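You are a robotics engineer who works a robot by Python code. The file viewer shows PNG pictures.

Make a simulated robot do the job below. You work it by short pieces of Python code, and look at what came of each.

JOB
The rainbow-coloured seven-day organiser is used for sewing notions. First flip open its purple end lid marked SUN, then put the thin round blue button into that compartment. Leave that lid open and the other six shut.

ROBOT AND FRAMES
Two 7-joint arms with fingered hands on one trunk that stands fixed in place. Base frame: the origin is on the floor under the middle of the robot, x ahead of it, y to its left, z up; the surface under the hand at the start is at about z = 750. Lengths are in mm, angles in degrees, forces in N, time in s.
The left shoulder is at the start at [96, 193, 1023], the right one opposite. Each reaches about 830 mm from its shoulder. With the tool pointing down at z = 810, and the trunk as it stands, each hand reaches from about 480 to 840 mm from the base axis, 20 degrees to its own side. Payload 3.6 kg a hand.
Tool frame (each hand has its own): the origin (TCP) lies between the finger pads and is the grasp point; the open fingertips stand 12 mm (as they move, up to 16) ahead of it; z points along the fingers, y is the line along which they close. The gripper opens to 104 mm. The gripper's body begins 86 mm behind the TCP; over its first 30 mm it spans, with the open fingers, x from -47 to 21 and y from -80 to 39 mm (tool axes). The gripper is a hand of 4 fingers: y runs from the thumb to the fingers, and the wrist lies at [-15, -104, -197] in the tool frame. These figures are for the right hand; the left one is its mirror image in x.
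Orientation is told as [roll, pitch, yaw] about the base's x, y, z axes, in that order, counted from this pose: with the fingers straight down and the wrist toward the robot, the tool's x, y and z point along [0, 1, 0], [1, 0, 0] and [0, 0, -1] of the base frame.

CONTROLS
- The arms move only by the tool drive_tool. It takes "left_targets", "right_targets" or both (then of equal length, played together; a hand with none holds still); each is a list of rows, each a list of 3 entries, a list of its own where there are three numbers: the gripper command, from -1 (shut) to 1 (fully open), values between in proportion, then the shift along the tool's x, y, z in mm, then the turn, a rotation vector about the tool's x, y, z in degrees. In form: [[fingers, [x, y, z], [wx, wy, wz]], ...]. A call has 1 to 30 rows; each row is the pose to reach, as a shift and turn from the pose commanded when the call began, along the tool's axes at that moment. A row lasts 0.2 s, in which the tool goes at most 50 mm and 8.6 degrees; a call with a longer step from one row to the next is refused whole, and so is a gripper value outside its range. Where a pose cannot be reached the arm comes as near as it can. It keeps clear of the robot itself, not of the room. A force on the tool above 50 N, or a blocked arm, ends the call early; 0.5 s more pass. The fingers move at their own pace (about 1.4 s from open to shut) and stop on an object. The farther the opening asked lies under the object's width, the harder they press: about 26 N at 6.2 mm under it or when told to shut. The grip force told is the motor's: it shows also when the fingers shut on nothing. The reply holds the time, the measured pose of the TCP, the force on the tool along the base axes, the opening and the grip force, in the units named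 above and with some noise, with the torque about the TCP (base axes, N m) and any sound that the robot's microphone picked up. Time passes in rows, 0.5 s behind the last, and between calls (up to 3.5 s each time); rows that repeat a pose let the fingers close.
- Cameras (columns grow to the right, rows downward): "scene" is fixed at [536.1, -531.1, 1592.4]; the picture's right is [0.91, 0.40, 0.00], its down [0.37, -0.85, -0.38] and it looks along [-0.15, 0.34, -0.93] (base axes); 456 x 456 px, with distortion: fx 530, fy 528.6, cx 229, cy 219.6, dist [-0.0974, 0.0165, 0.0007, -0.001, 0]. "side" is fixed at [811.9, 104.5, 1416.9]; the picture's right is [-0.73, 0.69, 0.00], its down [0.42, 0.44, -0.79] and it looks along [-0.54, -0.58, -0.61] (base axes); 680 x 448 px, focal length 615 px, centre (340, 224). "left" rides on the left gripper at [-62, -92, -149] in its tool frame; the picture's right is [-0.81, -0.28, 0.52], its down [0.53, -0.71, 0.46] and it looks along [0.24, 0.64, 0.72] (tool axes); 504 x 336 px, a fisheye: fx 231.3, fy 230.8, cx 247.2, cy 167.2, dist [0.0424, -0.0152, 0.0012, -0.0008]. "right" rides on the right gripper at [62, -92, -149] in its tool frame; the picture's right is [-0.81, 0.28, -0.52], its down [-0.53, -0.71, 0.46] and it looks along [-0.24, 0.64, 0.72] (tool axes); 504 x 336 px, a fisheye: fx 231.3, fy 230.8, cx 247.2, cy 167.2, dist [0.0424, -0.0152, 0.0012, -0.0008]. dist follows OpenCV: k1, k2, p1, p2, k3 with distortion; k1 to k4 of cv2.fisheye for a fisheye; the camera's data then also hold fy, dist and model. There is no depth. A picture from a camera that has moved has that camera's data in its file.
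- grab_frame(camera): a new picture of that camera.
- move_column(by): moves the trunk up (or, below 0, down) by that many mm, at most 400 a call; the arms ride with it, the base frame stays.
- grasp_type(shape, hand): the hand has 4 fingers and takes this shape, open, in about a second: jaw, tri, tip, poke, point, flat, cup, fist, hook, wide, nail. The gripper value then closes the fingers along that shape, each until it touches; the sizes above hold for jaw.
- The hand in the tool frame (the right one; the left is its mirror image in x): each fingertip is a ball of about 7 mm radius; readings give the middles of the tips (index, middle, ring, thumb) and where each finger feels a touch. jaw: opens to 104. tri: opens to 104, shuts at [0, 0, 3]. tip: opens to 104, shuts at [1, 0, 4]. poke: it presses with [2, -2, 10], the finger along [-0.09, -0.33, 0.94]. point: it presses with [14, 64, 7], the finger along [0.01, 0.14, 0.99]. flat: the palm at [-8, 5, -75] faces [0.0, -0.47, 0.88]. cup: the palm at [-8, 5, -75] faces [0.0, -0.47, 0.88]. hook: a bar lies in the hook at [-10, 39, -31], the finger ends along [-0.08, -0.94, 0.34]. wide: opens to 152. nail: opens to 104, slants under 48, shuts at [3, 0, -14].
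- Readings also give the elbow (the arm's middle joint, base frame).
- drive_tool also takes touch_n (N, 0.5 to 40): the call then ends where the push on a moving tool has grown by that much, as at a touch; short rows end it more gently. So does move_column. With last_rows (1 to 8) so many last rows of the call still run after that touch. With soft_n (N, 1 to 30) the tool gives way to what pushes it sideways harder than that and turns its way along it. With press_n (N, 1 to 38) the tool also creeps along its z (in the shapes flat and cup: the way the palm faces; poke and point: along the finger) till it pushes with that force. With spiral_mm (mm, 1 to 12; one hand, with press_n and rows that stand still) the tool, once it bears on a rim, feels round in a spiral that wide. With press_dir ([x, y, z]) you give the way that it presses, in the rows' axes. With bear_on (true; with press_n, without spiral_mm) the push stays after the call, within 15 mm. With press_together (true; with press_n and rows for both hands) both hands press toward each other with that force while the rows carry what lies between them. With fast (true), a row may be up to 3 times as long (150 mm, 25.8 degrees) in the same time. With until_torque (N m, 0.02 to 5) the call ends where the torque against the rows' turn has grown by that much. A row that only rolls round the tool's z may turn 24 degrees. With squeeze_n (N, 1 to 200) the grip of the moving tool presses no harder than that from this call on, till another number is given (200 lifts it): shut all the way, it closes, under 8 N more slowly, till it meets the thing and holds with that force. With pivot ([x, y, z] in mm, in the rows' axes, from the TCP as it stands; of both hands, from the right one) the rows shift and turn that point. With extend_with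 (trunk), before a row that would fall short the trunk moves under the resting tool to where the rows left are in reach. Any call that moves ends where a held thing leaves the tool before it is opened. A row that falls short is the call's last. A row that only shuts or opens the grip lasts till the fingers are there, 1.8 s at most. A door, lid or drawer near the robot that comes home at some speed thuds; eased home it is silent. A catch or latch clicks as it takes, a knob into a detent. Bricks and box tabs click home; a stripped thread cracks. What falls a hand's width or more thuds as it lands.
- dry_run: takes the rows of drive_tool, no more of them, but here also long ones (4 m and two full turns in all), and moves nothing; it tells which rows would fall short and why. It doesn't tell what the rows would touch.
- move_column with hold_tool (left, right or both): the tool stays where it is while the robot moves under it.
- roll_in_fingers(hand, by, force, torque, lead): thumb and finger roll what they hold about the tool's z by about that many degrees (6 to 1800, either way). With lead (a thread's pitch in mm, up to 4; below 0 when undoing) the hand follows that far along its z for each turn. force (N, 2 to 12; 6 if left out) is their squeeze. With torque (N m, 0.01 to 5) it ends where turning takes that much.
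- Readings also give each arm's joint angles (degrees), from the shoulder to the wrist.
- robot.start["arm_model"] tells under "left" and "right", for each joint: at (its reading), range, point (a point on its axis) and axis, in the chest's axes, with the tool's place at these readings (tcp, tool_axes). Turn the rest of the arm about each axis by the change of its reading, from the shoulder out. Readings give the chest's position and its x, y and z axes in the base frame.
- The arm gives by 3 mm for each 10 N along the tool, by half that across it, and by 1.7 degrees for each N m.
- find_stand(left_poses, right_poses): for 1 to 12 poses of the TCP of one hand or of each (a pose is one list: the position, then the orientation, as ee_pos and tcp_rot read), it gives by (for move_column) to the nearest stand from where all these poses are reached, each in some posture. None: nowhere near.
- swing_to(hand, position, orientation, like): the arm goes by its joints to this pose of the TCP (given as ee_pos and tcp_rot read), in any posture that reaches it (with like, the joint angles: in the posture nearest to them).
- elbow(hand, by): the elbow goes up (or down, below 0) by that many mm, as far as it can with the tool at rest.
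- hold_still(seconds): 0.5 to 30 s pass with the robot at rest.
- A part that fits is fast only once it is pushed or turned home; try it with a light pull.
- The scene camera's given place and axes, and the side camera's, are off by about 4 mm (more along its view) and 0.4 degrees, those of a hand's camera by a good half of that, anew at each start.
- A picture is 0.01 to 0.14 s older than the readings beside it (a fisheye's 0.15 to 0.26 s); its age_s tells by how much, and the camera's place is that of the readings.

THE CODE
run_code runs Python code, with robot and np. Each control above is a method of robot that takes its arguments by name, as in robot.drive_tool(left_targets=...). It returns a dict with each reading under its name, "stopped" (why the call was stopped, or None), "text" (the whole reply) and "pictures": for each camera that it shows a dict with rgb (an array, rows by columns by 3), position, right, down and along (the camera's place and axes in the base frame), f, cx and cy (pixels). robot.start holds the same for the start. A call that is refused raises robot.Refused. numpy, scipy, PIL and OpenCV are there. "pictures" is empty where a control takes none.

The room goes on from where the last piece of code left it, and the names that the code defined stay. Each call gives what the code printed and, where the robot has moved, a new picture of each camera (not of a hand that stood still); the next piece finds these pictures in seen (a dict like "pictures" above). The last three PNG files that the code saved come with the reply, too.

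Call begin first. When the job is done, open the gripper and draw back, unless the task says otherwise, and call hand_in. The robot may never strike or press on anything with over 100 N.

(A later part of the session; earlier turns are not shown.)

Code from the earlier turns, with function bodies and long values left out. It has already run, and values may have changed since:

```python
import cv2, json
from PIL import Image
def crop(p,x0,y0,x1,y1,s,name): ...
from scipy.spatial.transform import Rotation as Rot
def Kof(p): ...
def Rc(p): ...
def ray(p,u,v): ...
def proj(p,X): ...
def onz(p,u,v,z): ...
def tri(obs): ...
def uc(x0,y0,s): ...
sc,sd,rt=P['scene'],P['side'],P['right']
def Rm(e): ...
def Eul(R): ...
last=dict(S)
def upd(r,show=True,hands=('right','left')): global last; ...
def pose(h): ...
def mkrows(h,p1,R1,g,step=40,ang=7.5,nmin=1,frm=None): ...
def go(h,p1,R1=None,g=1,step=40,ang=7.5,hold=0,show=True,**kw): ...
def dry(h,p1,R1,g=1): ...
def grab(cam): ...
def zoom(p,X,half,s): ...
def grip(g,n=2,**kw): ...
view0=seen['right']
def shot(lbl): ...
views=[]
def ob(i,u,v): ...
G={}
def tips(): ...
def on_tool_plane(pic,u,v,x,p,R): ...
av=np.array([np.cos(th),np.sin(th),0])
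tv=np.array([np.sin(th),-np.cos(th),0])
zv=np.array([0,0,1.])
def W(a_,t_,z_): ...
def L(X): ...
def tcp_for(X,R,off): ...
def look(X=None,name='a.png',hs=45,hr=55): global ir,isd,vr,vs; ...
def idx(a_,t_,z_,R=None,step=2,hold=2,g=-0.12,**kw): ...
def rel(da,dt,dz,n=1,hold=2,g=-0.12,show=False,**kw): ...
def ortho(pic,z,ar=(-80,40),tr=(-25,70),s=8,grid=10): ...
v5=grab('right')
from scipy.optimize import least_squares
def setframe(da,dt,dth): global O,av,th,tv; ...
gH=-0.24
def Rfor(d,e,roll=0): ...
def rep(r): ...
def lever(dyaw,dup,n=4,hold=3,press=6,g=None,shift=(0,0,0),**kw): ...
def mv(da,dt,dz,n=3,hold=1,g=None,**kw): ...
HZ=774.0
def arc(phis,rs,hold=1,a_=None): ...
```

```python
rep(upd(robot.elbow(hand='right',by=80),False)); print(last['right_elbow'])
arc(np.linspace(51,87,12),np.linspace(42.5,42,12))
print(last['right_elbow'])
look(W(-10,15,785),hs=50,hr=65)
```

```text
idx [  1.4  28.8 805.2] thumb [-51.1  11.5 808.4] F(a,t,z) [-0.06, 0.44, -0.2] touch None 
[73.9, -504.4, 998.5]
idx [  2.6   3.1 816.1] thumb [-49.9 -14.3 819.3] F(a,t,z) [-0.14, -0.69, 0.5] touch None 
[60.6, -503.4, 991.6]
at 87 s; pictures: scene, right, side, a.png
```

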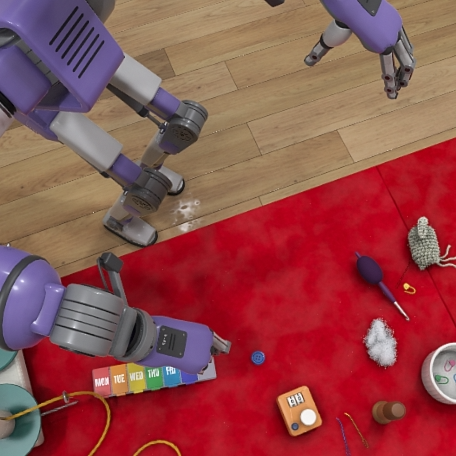

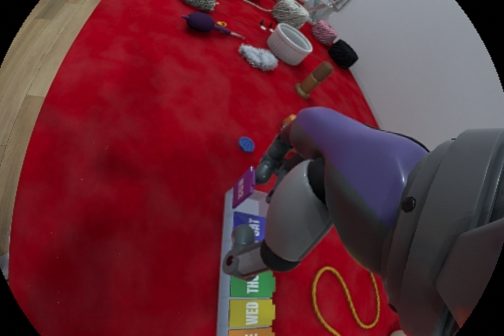

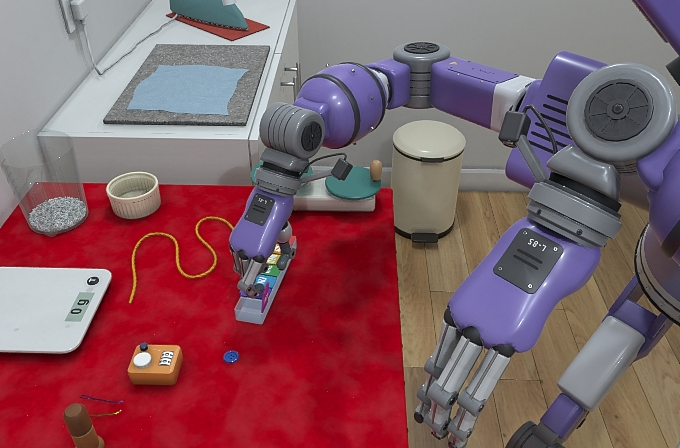

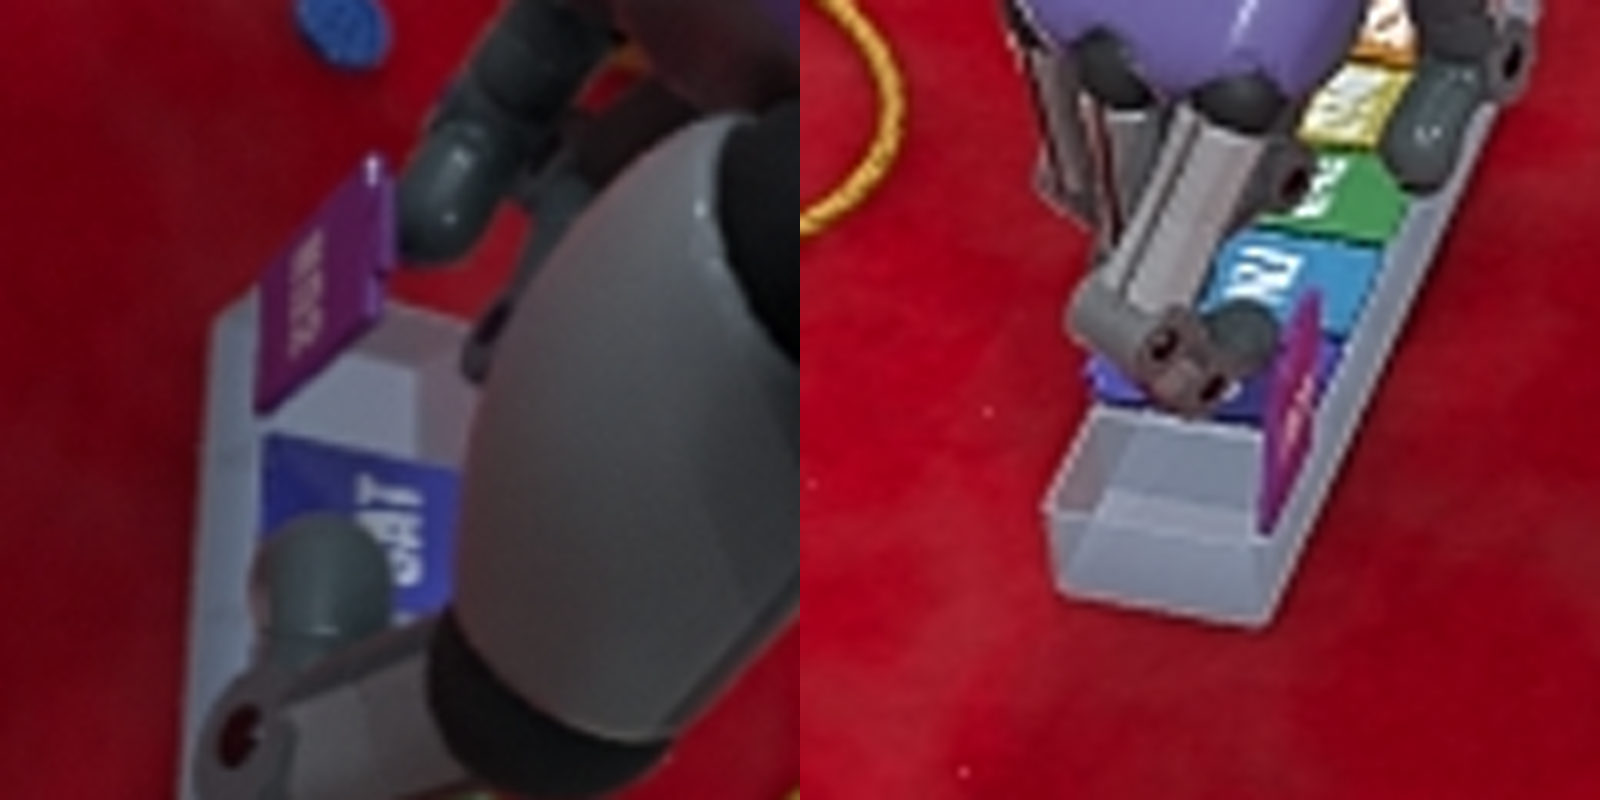

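```python
A=[];B=[]
for ph in (94,102,110):
    c=L(tips())[0]; p0=np.degrees(np.arctan2(c[2]-HZ,c[1]))
    arc(np.linspace(p0,ph,4)[1:],[42]*3,hold=2)
    A.append(zoom(grab('side'),W(-5,10,785),40,6.5)[0]); B.append(zoom(grab('right'),W(-5,5,785),52,5)[0])
Image.fromarray(np.vstack([np.hstack(A),np.hstack(B)])).save('a.png')
```

```text
idx [  1.4  -4.2 815.9] thumb [-51.1 -21.5 819.1] F(a,t,z) [0.63, -0.0, 0.38] touch None 
idx [  1.8  -8.7 815.4] thumb [-50.8 -26.  818.7] F(a,t,z) [0.08, 0.17, -0.41] touch None 
idx [  0.5 -14.5 813.7] thumb [-52.  -32.  816.9] F(a,t,z) [0.31, 0.15, -0.55] touch None
at 90 s; pictures: scene, right, side, a.png
```

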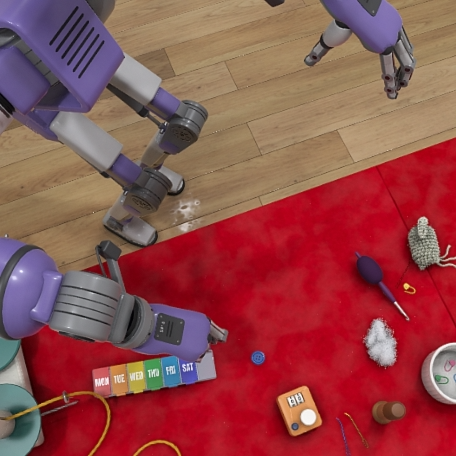

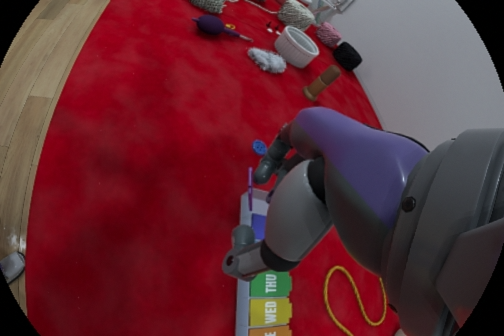

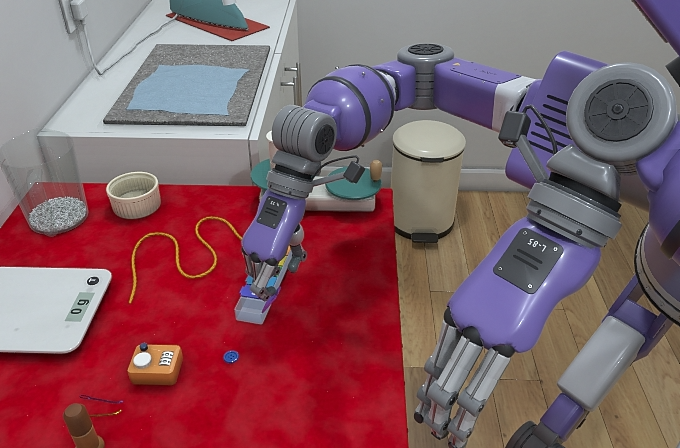

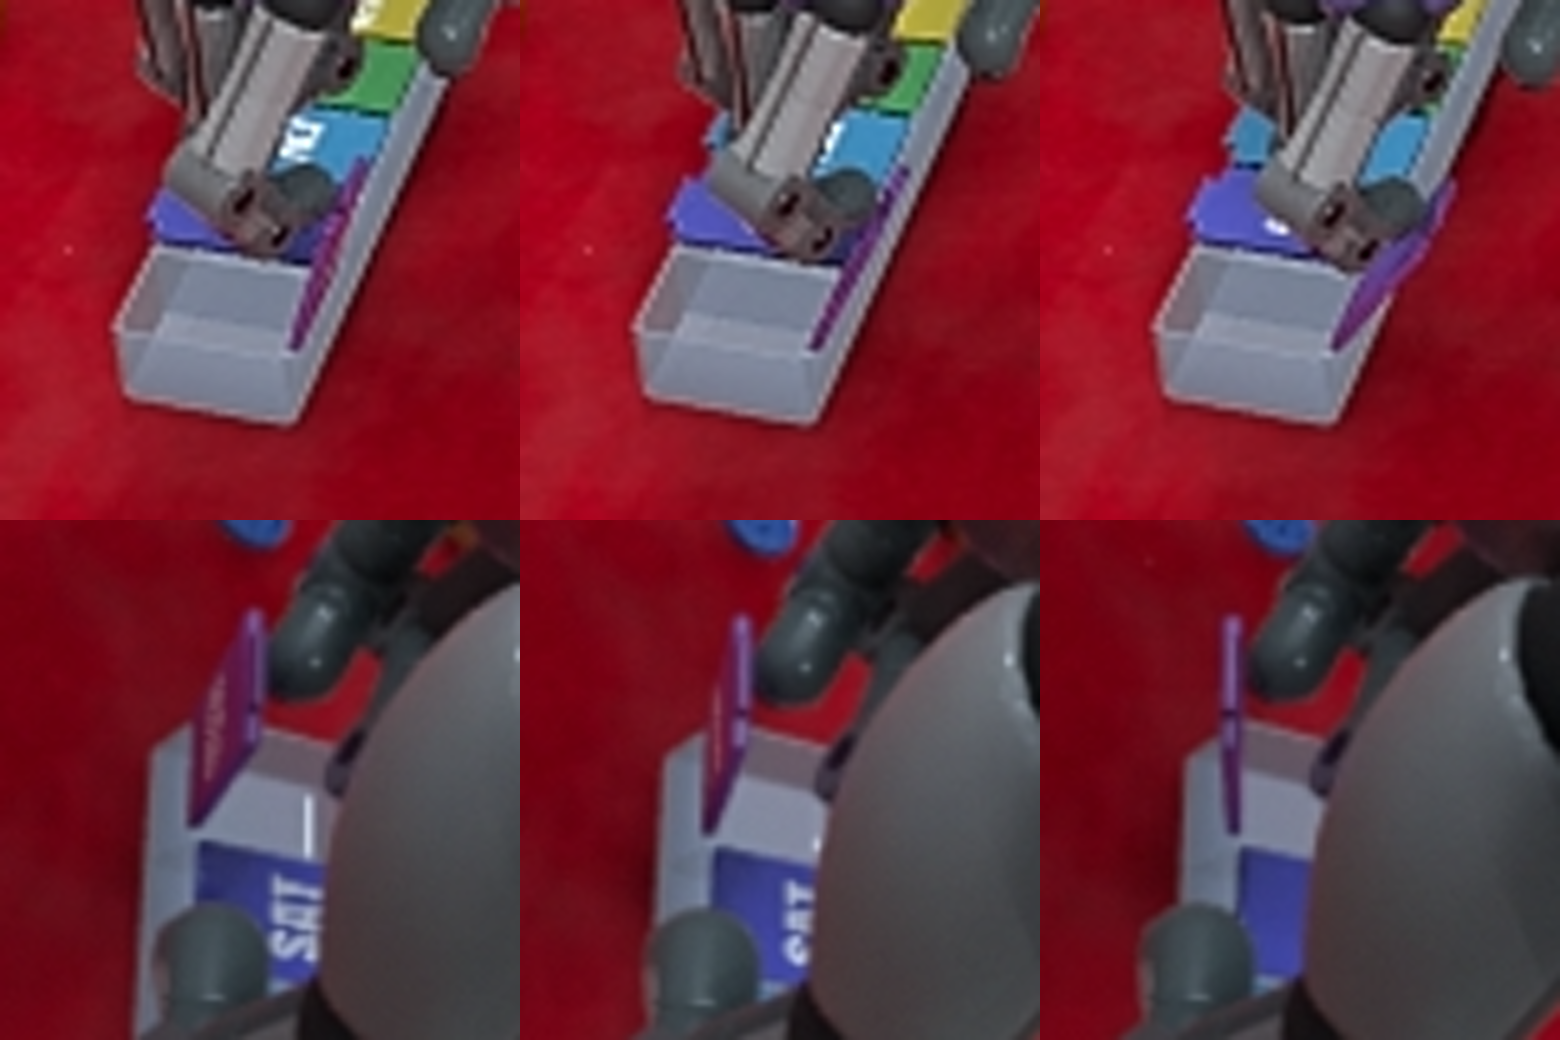

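```python
mv(0,6,6,n=2,hold=0); mv(0,0,30,n=3,hold=0)
for n,(u,v) in dict(c1=(277,396),c2=(306,386),c3=(322,425),c4=(293,437)).items(): print(n,onz(sc,u,v,772))
Rb=Rm([0,0,-15]); BT=G['button'].copy()
gB=32/52-1
go('right',[BT[0]-10,BT[1]-25,850],Rb,g=gH,step=20,ang=5,hold=0)
print(last['right_elbow'])
bv=[]
for d in ([-10,-30,800],[25,-25,800],[0,0,790]):
    go('right',[BT[0]+d[0],BT[1]+d[1],max(d[2],835) if d[1]<0 else d[2]+20],Rb,g=gB,step=15,hold=3); bv.append(grab('right'))
print(last['right_fingertips'],last['right_elbow'])
ims=[zoom(v,BT,30,8) for v in bv]; print([i[1] for i in ims])
Image.fromarray(np.hstack([i[0] for i in ims])).save('a.png')
```

```text
idx [  1.2 -10.3 819.2] thumb [-51.4 -27.5 822.4] F(a,t,z) [0.28, -0.05, 1.3] touch None 
idx [  1.6  -8.8 848.4] thumb [-51.  -26.2 851.4] F(a,t,z) [-0.0, 0.36, -0.4] touch None 
c1 [ 581.4 -456.8  772. ]
c2 [ 615.8 -426.   772. ]
c3 [ 657.7 -468.9  772. ]
c4 [ 624.8 -501.2  772. ]
t 94.0 stopped: None
  right pos [ 527.7 -433.5  849.9] rot [  0.    0.1 -15.1] F [ 0.9 -0.7  0. ] gap 41.4 gf 0.2
   > right joints allow a turn about the tool's z of: [170.0, -140.0]
[144.1, -502.6, 1037.0]
t 95.2 stopped: None
  right pos [ 524.5 -439.4  835.8] rot [ -0.1  -0.1 -15.1] F [-0.2 -0.1  0. ] gap 31.7 gf 0.1
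   > left_mean force: [-0.23, -0.04, -0.09]
   > right_mean force: [-0.11, 0.07, 0.12]
   > right joints allow a turn about the tool's z of: [160.0, -140.0]
t 96.5 stopped: None
  right pos [ 561.  -433.   834.3] rot [ -0.1  -0.1 -15.1] F [ 0.6  0.9 -0.4] gap 32.0 gf 0.0
   > left_mean force: [-0.27, -0.09, -0.18]
   > right_mean force: [0.15, 0.18, -0.24]
   > right joints allow a turn about the tool's z of: [140.0, -110.0]
t 97.8 stopped: None
  right pos [ 536.4 -411.2  808.6] rot [  0.    0.  -14.6] F [-0.1  0.1  0. ] gap 32.0 gf 0.0
   > left_mean force: [0.36, 0.1, -0.38]
   > right_mean force: [0.28, 0.16, -0.07]
   > right joints allow a turn about the tool's z of: [150.0, -170.0]
[[2.0, 22.6, -13.0], [-8.6, -3.8, -47.8], [-24.5, -6.9, -55.7], [1.6, -24.1, -14.6]] [159.4, -500.3, 1032.8]
[(153, 188, 8), (152, 223, 8), (186, 198, 8)]
at 98 s; pictures: scene, right, side, a.png
```

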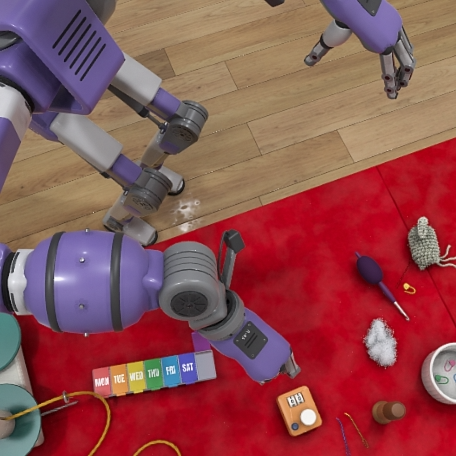

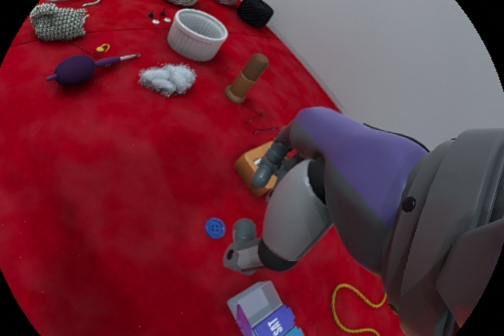

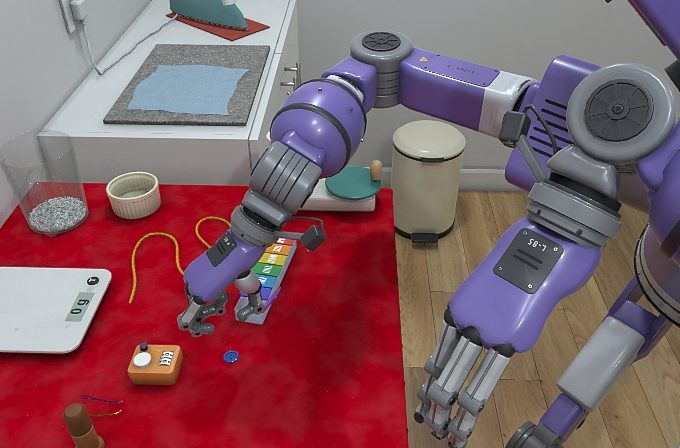

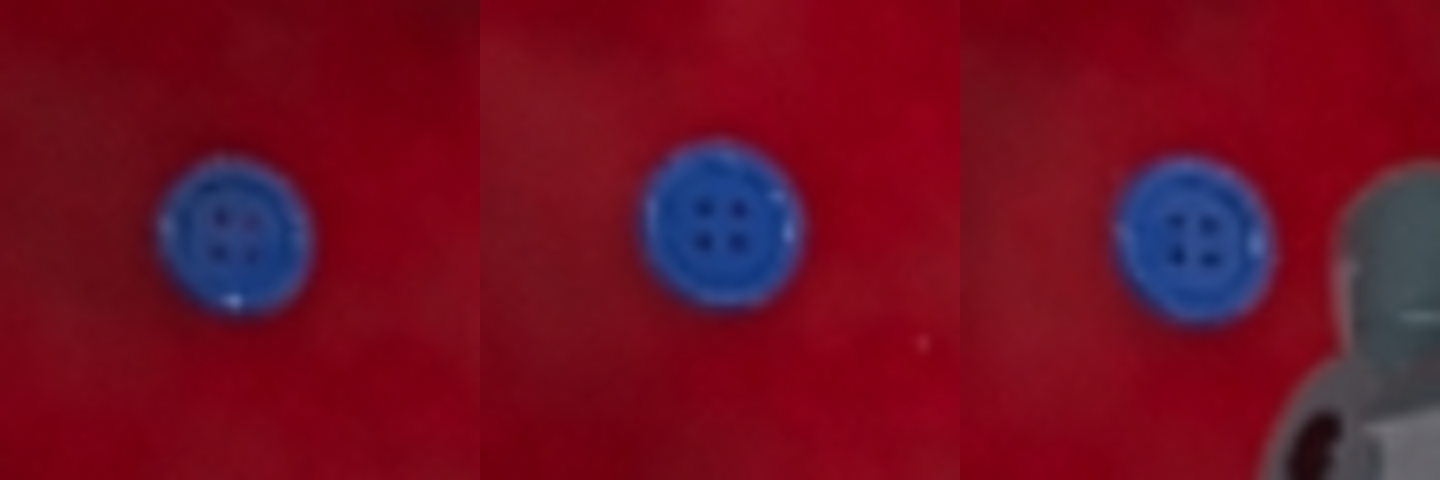

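```python
def bcent(pic,X,rad=16):
    u,v=proj(pic,X)[0]; im=pic['rgb'].astype(float)
    yy,xx=np.mgrid[:im.shape[0],:im.shape[1]]
    w=np.clip((im[...,2]-im[...,0]+70)/90,0,1)*(((xx-u)**2+(yy-v)**2)<rad**2)
    m=(w>0.5).astype(np.uint8); n,lab,st,ce=cv2.connectedComponentsWithStats(m)
    k=1+np.argmax(st[1:,4]); mm=cv2.morphologyEx((lab==k).astype(np.uint8),cv2.MORPH_CLOSE,np.ones((3,3)))
    w2=np.maximum(w*cv2.dilate(mm,np.ones((3,3))),cv2.erode(mm,np.ones((3,3))))
    return np.array([(w2*xx).sum(),(w2*yy).sum()])/w2.sum(),w2.sum()
allv=[rt,view0]+views+[v5]+bv
obs=[(v,bcent(v,BT,14)[0]) for v in allv]
def cal(pic,x):
    q=dict(pic); Rr=Rc(pic); q['position']=pic['position']+Rr.T@x[:3]
    Rn=Rot.from_rotvec(x[3:6],degrees=True).as_matrix()@Rr
    q['right'],q['down'],q['along']=Rn; return q
def res(x):
    X=np.array([x[6],x[7],751.8]); out=[]
    for v,c_ in obs:
        dist=np.linalg.norm(X-v['position']); out+=list((proj(cal(v,x),X)[0]-c_)/np.hypot(0.7,150/dist))
    return np.array(out+list(x[:3]/2.0)+list(x[3:6]/0.25))
s=least_squares(res,np.r_[np.zeros(6),BT[:2]]); CAL=s.x[:6]
print(np.round(s.x,2).tolist()); print(s.fun)
for v,c_ in obs: print(onz(v,*c_,751.8),onz(cal(v,CAL),*c_,751.8))
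```

```text
[-0.84, 0.44, 0.03, 0.0, -0.04, 0.1, 537.0, -407.92]
[ 0.4  0.2  0.4 -0.3 -1.4  0.5 -0.2  0.6  0.5  0.3  0.  -1.3  0.6 -0.1  0.3  0.1 -0.9  0.6  0.2 -0.6 -0.4  0.2  0.   0.  -0.1  0.4]
[ 537.8 -407.1  751.8] [ 536.9 -407.1  751.8]
[ 537.3 -408.   751.8] [ 536.9 -407.4  751.8]
[ 537.3 -410.   751.8] [ 536.9 -409.3  751.8]
[ 538.1 -409.1  751.8] [ 537.5 -408.3  751.8]
[ 537.8 -408.2  751.8] [ 537.4 -407.7  751.8]
[ 536.2 -408.   751.8] [ 536.  -407.3  751.8]
[ 537.6 -408.1  751.8] [ 537.2 -407.4  751.8]
[ 537.7 -408.   751.8] [ 537.  -407.6  751.8]
[ 538.4 -409.1  751.8] [ 537.8 -408.7  751.8]
[ 537.  -408.3  751.8] [ 536.4 -407.7  751.8]
at 98 s; pictures: none, as the robot has not moved
```

```python
BT=np.array([537.0,-407.9,752.0]); MID=np.array([2.0,-0.5,0])
def above(z): 
    q=BT-Rb@MID; q[2]=z; return q
go('right',above(765),Rb,g=gB,step=10,hold=2)
go('right',above(749),Rb,g=gB,step=3,hold=3,touch_n=2)
p,R=pose('right'); print('button in tool',R.T@(BT-p),last['right_fingertips'])
look(BT+[0,0,8],hs=35,hr=45)
```

```text
t 99.3 stopped: None
  right pos [ 537.2 -408.5  767.5] rot [  0.    0.2 -14.9] F [-0.6  0.6  0.1] gap 32.0 gf 0.1
   > left_mean force: [-0.05, -0.17, 0.01]
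   > right_mean force: [0.42, -0.26, -0.14]
   > right joints allow a turn about the tool's z of: [150.0, -180.0]
t 101.5 stopped: None
  right pos [ 537.8 -408.4  747.5] rot [  0.    0.2 -14.9] F [-0.7  0.7 -0.7] gap 32.0 gf 0.1
   > left_mean force: [-0.23, 0.07, -0.15]
   > right_mean force: [-0.05, 0.02, -0.06]
   > right joints allow a turn about the tool's z of: [150.0, -170.0]
button in tool [ 0.3 -0.9 -4.5] [[2.0, 22.6, -13.0], [-8.6, -3.8, -47.8], [-24.5, -6.9, -55.7], [1.6, -24.1, -14.6]]
at 102 s; pictures: scene, right, side, a.png
```

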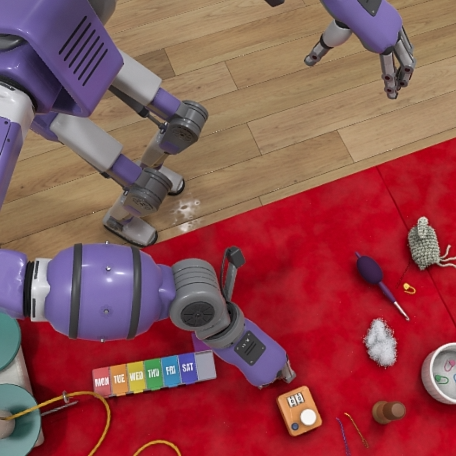

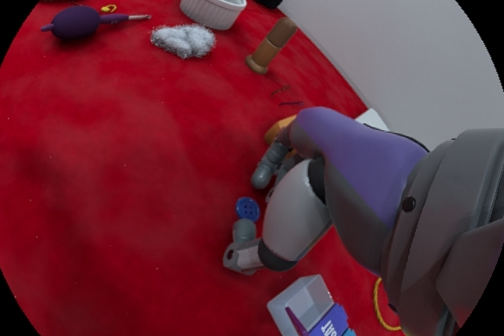

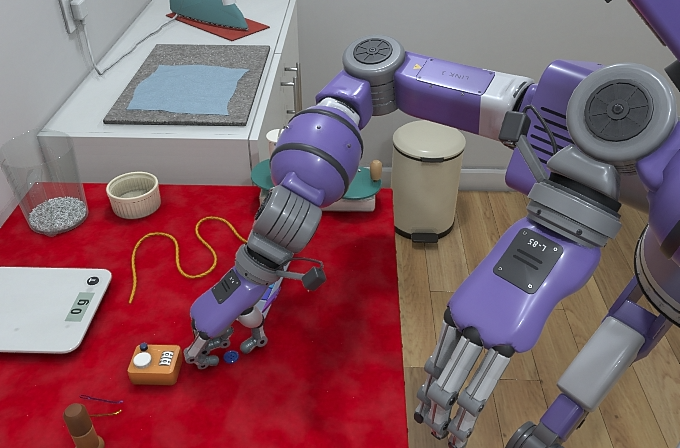

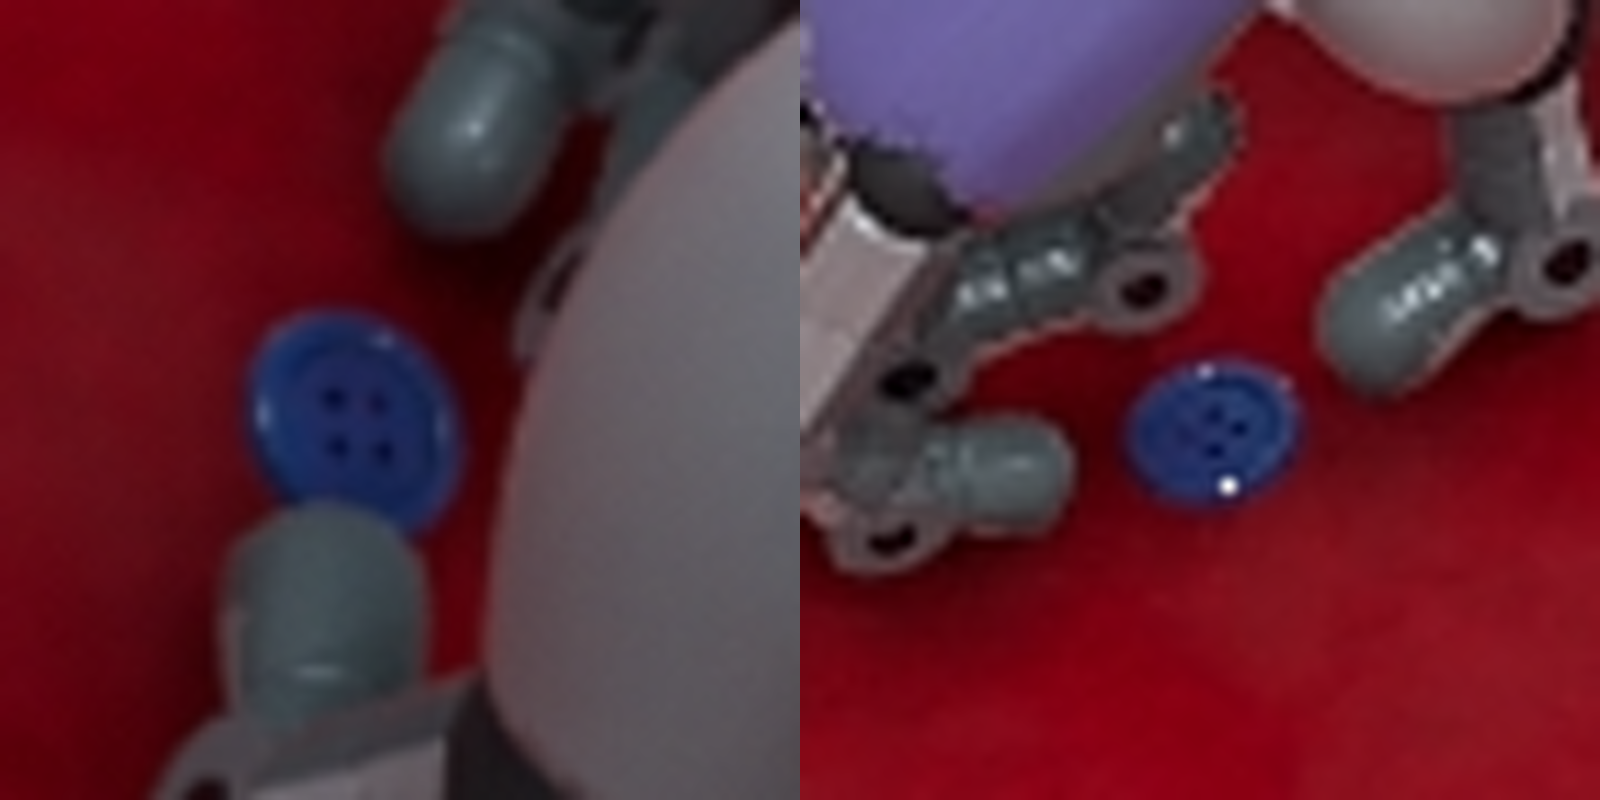

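```python
def btool(pic,u,v,z=752.3):
    p,R=pose('right'); X=onz(cal(pic,CAL),u,v,z); return X,R.T@(X-p)
print(btool(vr,*uc(*ir)(357,425)))
r=rep(upd(robot.drive_tool(right_targets=[[gB,[-1.5,0,0],[0,0,0]]]*3),False))
p,R=pose('right'); print('button in tool',R.T@(BT-p))
r=rep(upd(robot.drive_tool(right_targets=[[gB,[0,0,0],[0,0,0]]]*8,press_n=3),False))
p,R=pose('right'); print(p,'button in tool',R.T@(BT-p),last['right_fingertips'])
look(BT+[0,0,8],hs=35,hr=45)
```

```text
(array([ 536.9, -407.5,  752.3]), array([ 0.7, -1.2, -4.8]))
idx [ 96.3  40.4 760.9] thumb [ 65.2   5.6 762.7] F(a,t,z) [0.06, 0.15, 0.23] touch None 
button in tool [ 3.7 -2.  -4. ]
idx [ 96.2  39.1 757.8] thumb [ 64.5   3.8 758.4] F(a,t,z) [-0.4, 0.58, 1.35] touch [[5.5, 18.9, -7.0], None, None, None] 
[ 536.5 -410.9  743.8] button in tool [ 3.  -0.3 -8.2] [[2.1, 23.4, -14.0], [-8.6, -3.8, -47.8], [-24.5, -6.9, -55.7], [1.6, -24.1, -14.6]]
at 104 s; pictures: scene, right, side, a.png
```

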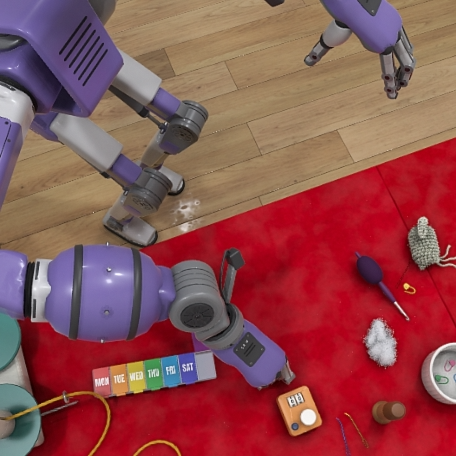

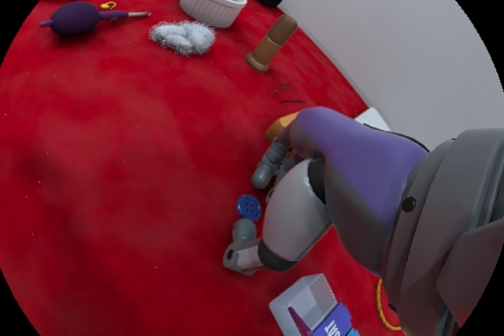

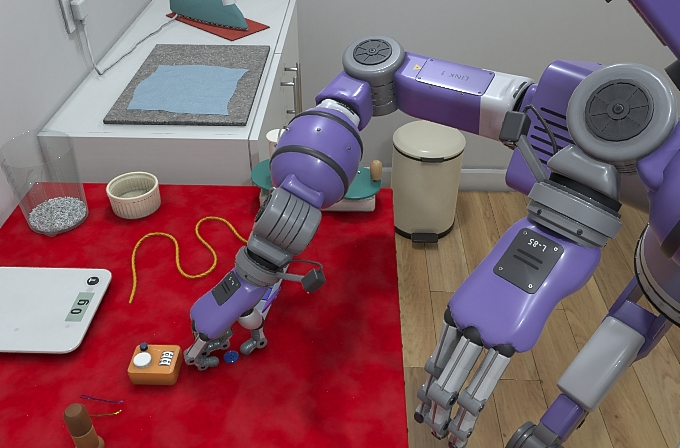

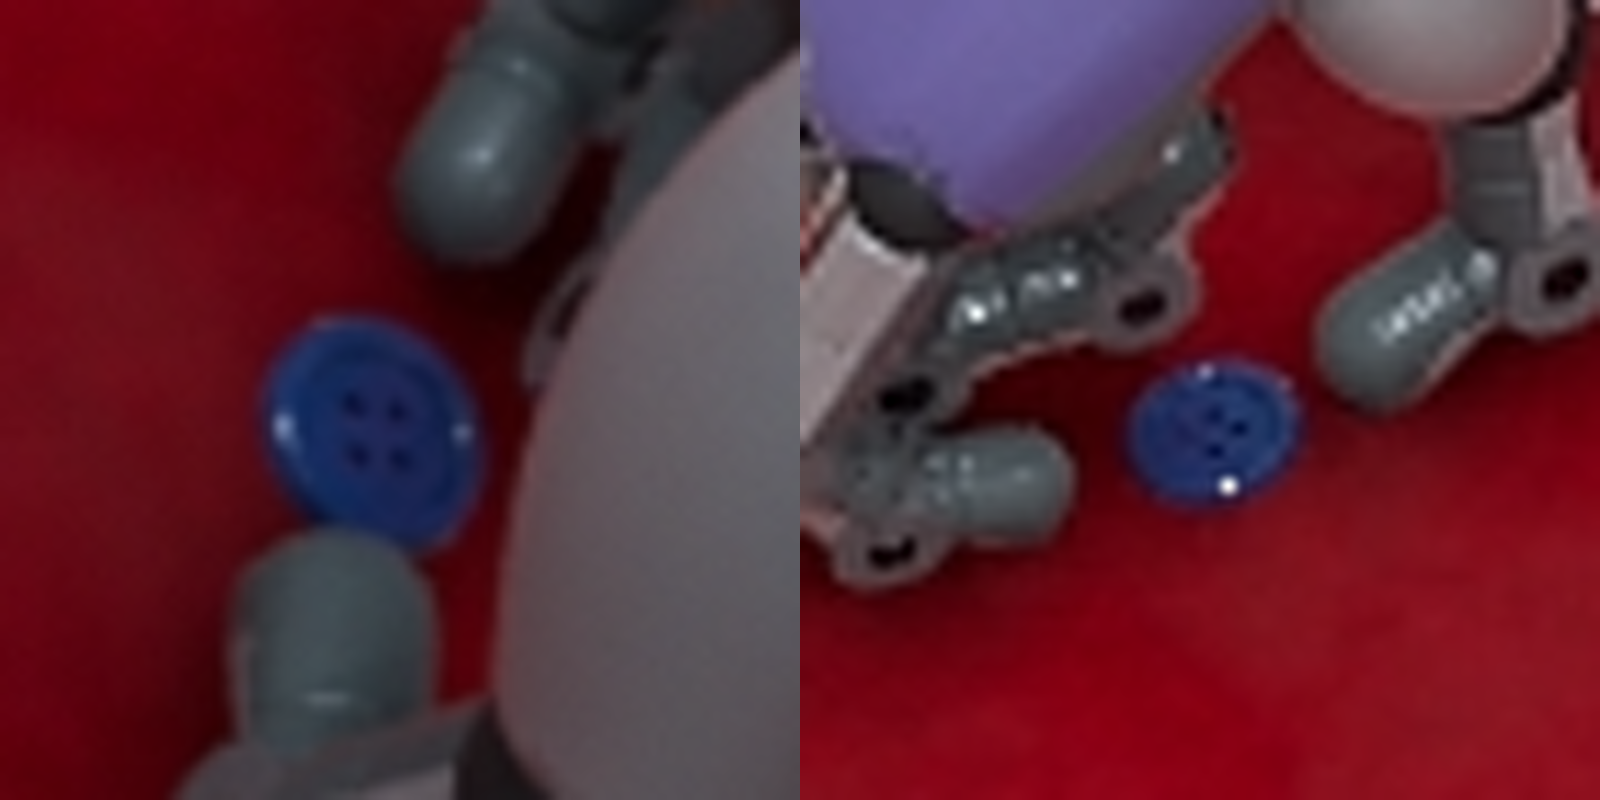

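```python
r=rep(upd(robot.drive_tool(right_targets=[[gB,[0,0,0],[0,0,0]]]*5,press_n=3),False))
p,R=pose('right'); print(p,'button in tool',R.T@(BT-p),last['right_fingertips'])
r=rep(upd(robot.drive_tool(right_targets=[[-1,[0,0,0],[0,0,0]]]*8,press_n=3,squeeze_n=5),False))
p,R=pose('right'); print(p,last['right_finger_gap'],last['right_grasp_force'],last['right_fingertips'])
look(BT+[0,0,8],hs=35,hr=45)
```

```text
idx [ 96.1  38.9 757.9] thumb [ 64.4   3.6 758.5] F(a,t,z) [-0.58, 0.58, 3.27] touch [[5.6, 18.4, -6.9], None, None, None] 
[ 536.3 -410.8  743.9] button in tool [ 3.  -0.1 -8.1] [[2.1, 23.4, -14.0], [-8.6, -3.8, -47.8], [-24.5, -6.9, -55.7], [1.6, -24.1, -14.6]]
idx [ 91.5  31.4 758. ] thumb [ 69.9   7.7 759.3] F(a,t,z) [-0.48, 0.34, 3.28] touch [[1.9, 11.3, -9.2], None, None, [-0.7, -10.8, -8.2]] 
[ 536.  -410.8  744. ] 16.6 5.1 [[3.7, 15.0, -14.0], [-9.0, -3.2, -57.3], [-25.7, -5.6, -63.9], [3.1, -17.1, -15.3]]
at 108 s; pictures: scene, right, side, a.png
```

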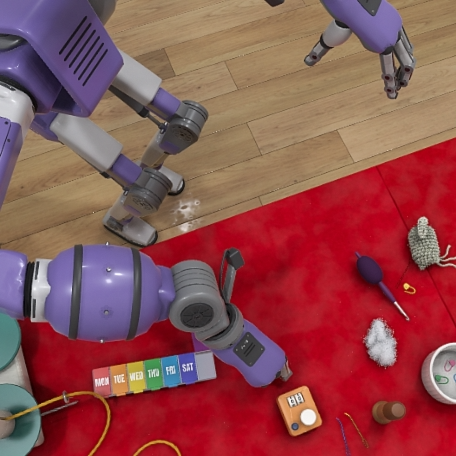

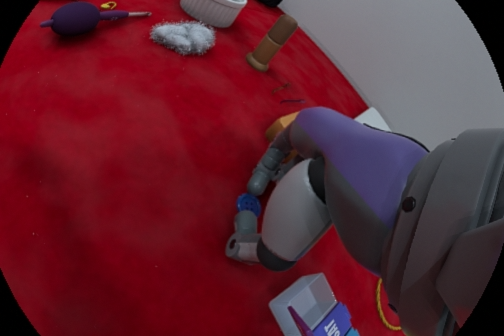

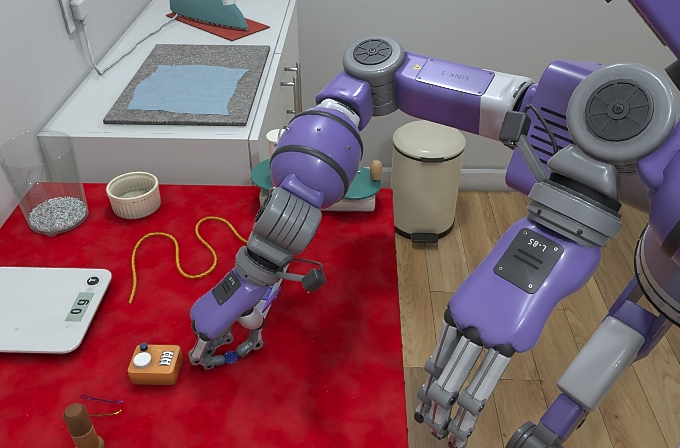

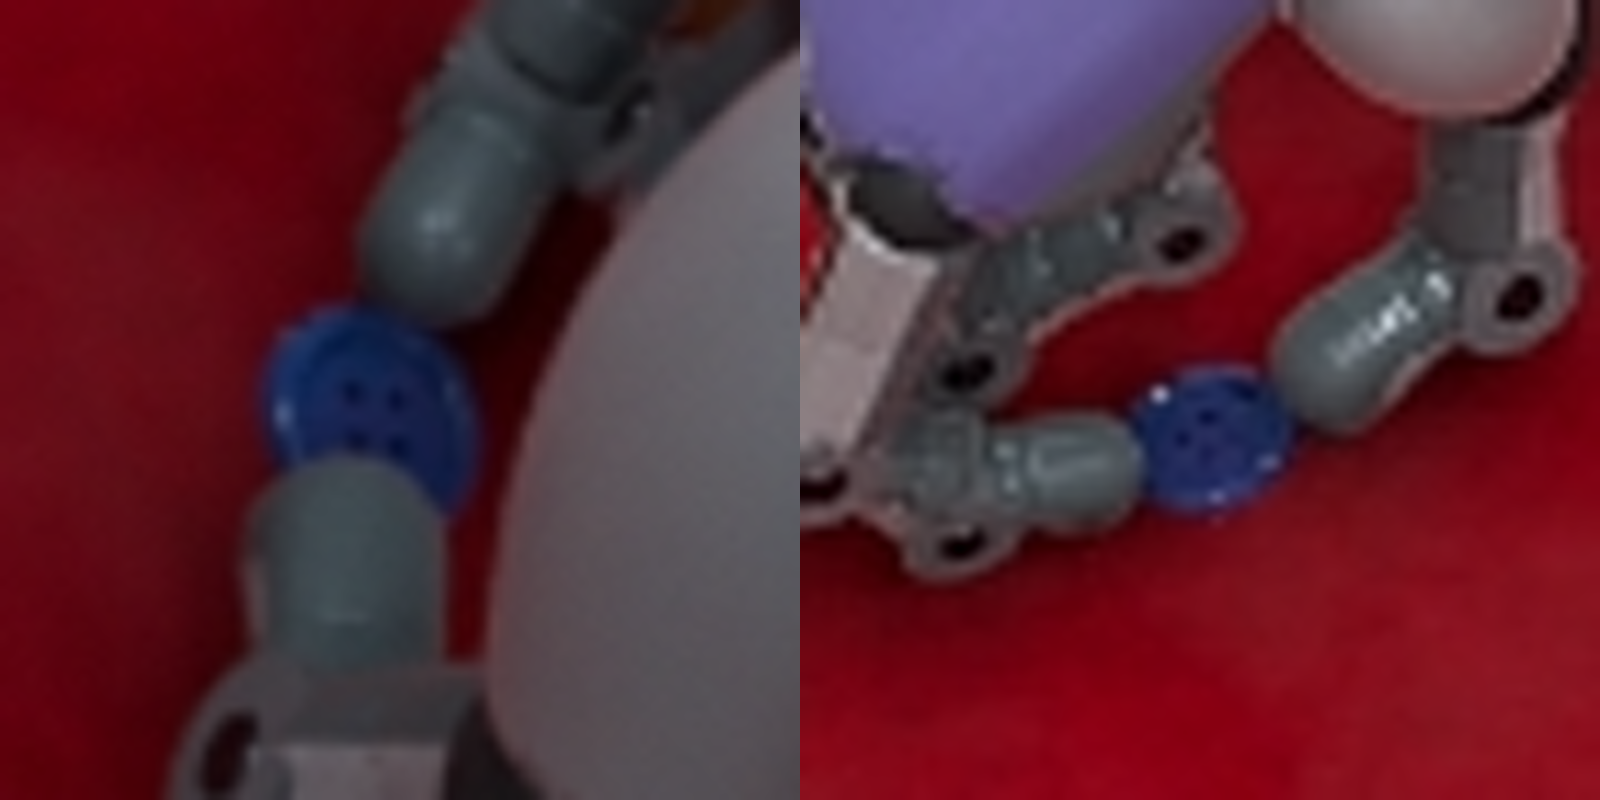

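```python
r=rep(upd(robot.drive_tool(right_targets=[[-1,[0,0,-z],[0,0,0]] for z in (3,8,14,14,14)]),False))
p,R=pose('right'); print(p,last['right_finger_gap'],last['right_grasp_force'],last['right_fingertips'])
look(BT+[0,0,18],hs=35,hr=45)
```

```text
idx [ 92.3  33.1 767.9] thumb [ 71.6   8.6 770.7] F(a,t,z) [0.27, -0.12, 0.14] touch [[-0.7, 10.6, -8.9], None, None, [0.8, -12.8, -7.4]] 
[ 537.9 -410.6  755.4] 15.0 4.8 [[2.5, 15.0, -12.5], [-9.0, -3.2, -57.3], [-25.7, -5.6, -63.9], [3.1, -17.1, -15.3]]
at 109 s; pictures: scene, right, side, a.png
```

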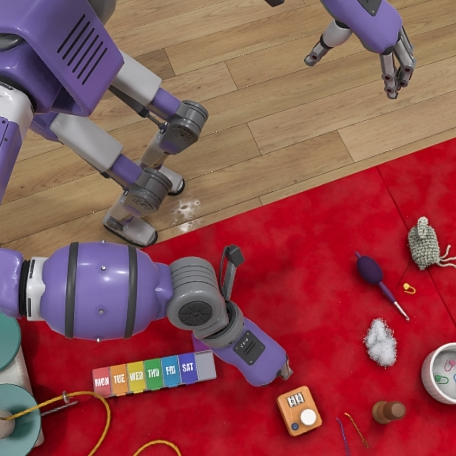

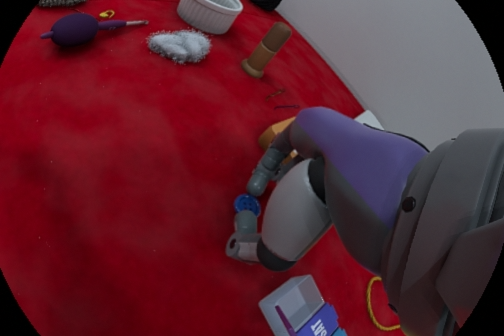

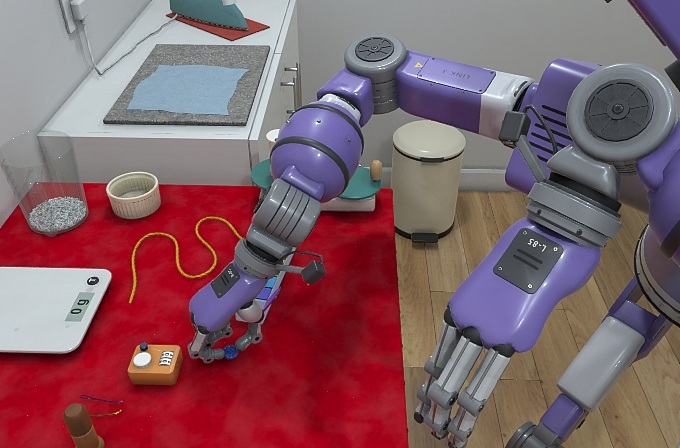

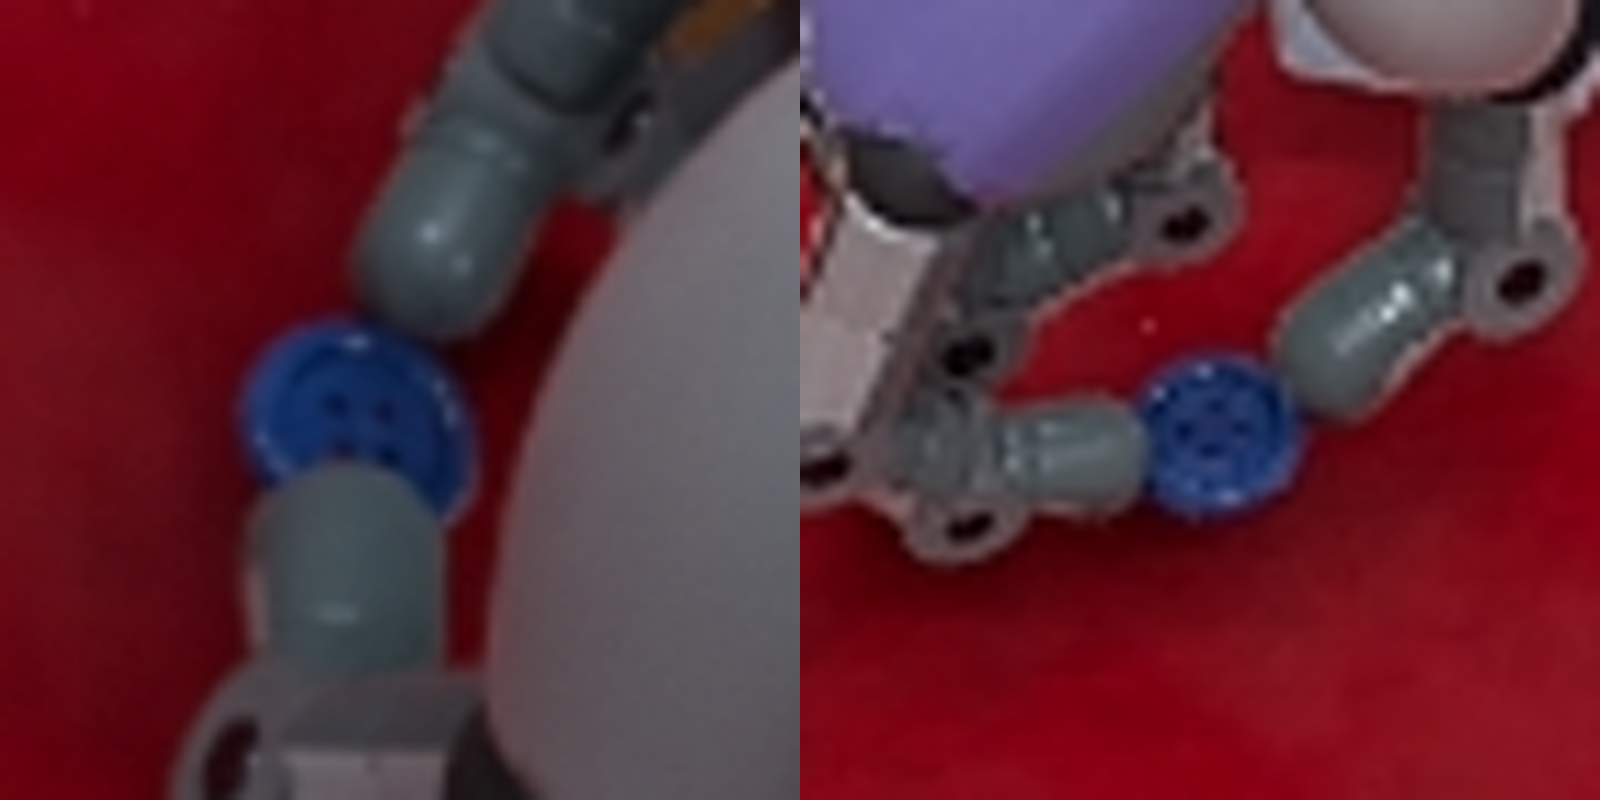

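```python
p,R=pose('right')
Xb,e_=tri([(cal(vr,CAL),*uc(*ir)(360,432))]*1+[(vs,*uc(*isd)(1218-800,435))]); 
print('rough button in tool',R.T@(Xb-p),e_)
print('hand-cam ray at tool z=-7.5',[on_tool_plane(cal(vr,CAL),*uc(*ir)(360,432),x,p,R) for x in (1,2,3,4)])
BO=np.array([2.8,-1.0,-7.5]); Rd=Rm([0,0,5])
go('right',p+[0,0,38],Rb,g=-1,step=8)
go('right',tcp_for(W(35,45,800),Rd,BO),Rd,g=-1,step=8,ang=3)
go('right',tcp_for(W(0,40,798),Rd,BO),Rd,g=-1,step=8,hold=3)
print(last['right_elbow'],last.get('right_touch'))
look(W(0,22,785),hs=40,hr=55)
Image.fromarray(ortho(cal(vr,CAL),773.5,ar=(-45,35),tr=(-20,60),s=10,grid=5)).save('b.png')
```

```text
rough button in tool [ 2.5 -2.6 -8.2] [0.8 0.8]
hand-cam ray at tool z=-7.5 [array([ 1. ,  0.4, -2.7]), array([ 2. , -1.2, -5.1]), array([ 3. , -2.8, -7.5]), array([ 4. , -4.3, -9.9])]
t 110.5 stopped: None
  right pos [ 536.7 -411.3  794.9] rot [  0.    0.  -14.9] F [-0.1 -1.  -0.6] gap 15.0 gf 4.4
   > right_touch: [[-0.5, 10.0, -8.4], -, -, [0.6, -11.7, -6.8]]
   > right joints allow a turn about the tool's z of: [150.0, -180.0]
t 112.3 stopped: None
  right pos [ 513.7 -456.7  790.7] rot [ 0.1 -0.4  4.5] F [ 0.4 -0.8  0.4] gap 15.0 gf 4.8
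   > right_touch: [[-1.2, 9.7, -6.7], -, -, [-0.2, -11.9, -7.2]]
   > right joints allow a turn about the tool's z of: [180.0, -150.0]
t 114.0 stopped: None
  right pos [ 481.8 -473.   791.1] rot [-0.1  0.   5. ] F [-0.2 -0.3  0.3] gap 15.0 gf 5.2
   > left_mean force: [0.15, 0.15, -0.3]
   > right_mean force: [0.32, -0.01, -0.22]
   > right_touch: [[-0.9, 10.2, -7.6], -, -, [-0.5, -12.0, -6.7]]
   > right joints allow a turn about the tool's z of: [170.0, -160.0]
[92.2, -506.1, 1005.1] [[-0.9, 10.2, -7.6], None, None, [-0.5, -12.0, -6.7]]
at 114 s; pictures: scene, right, side, a.png, b.png
```

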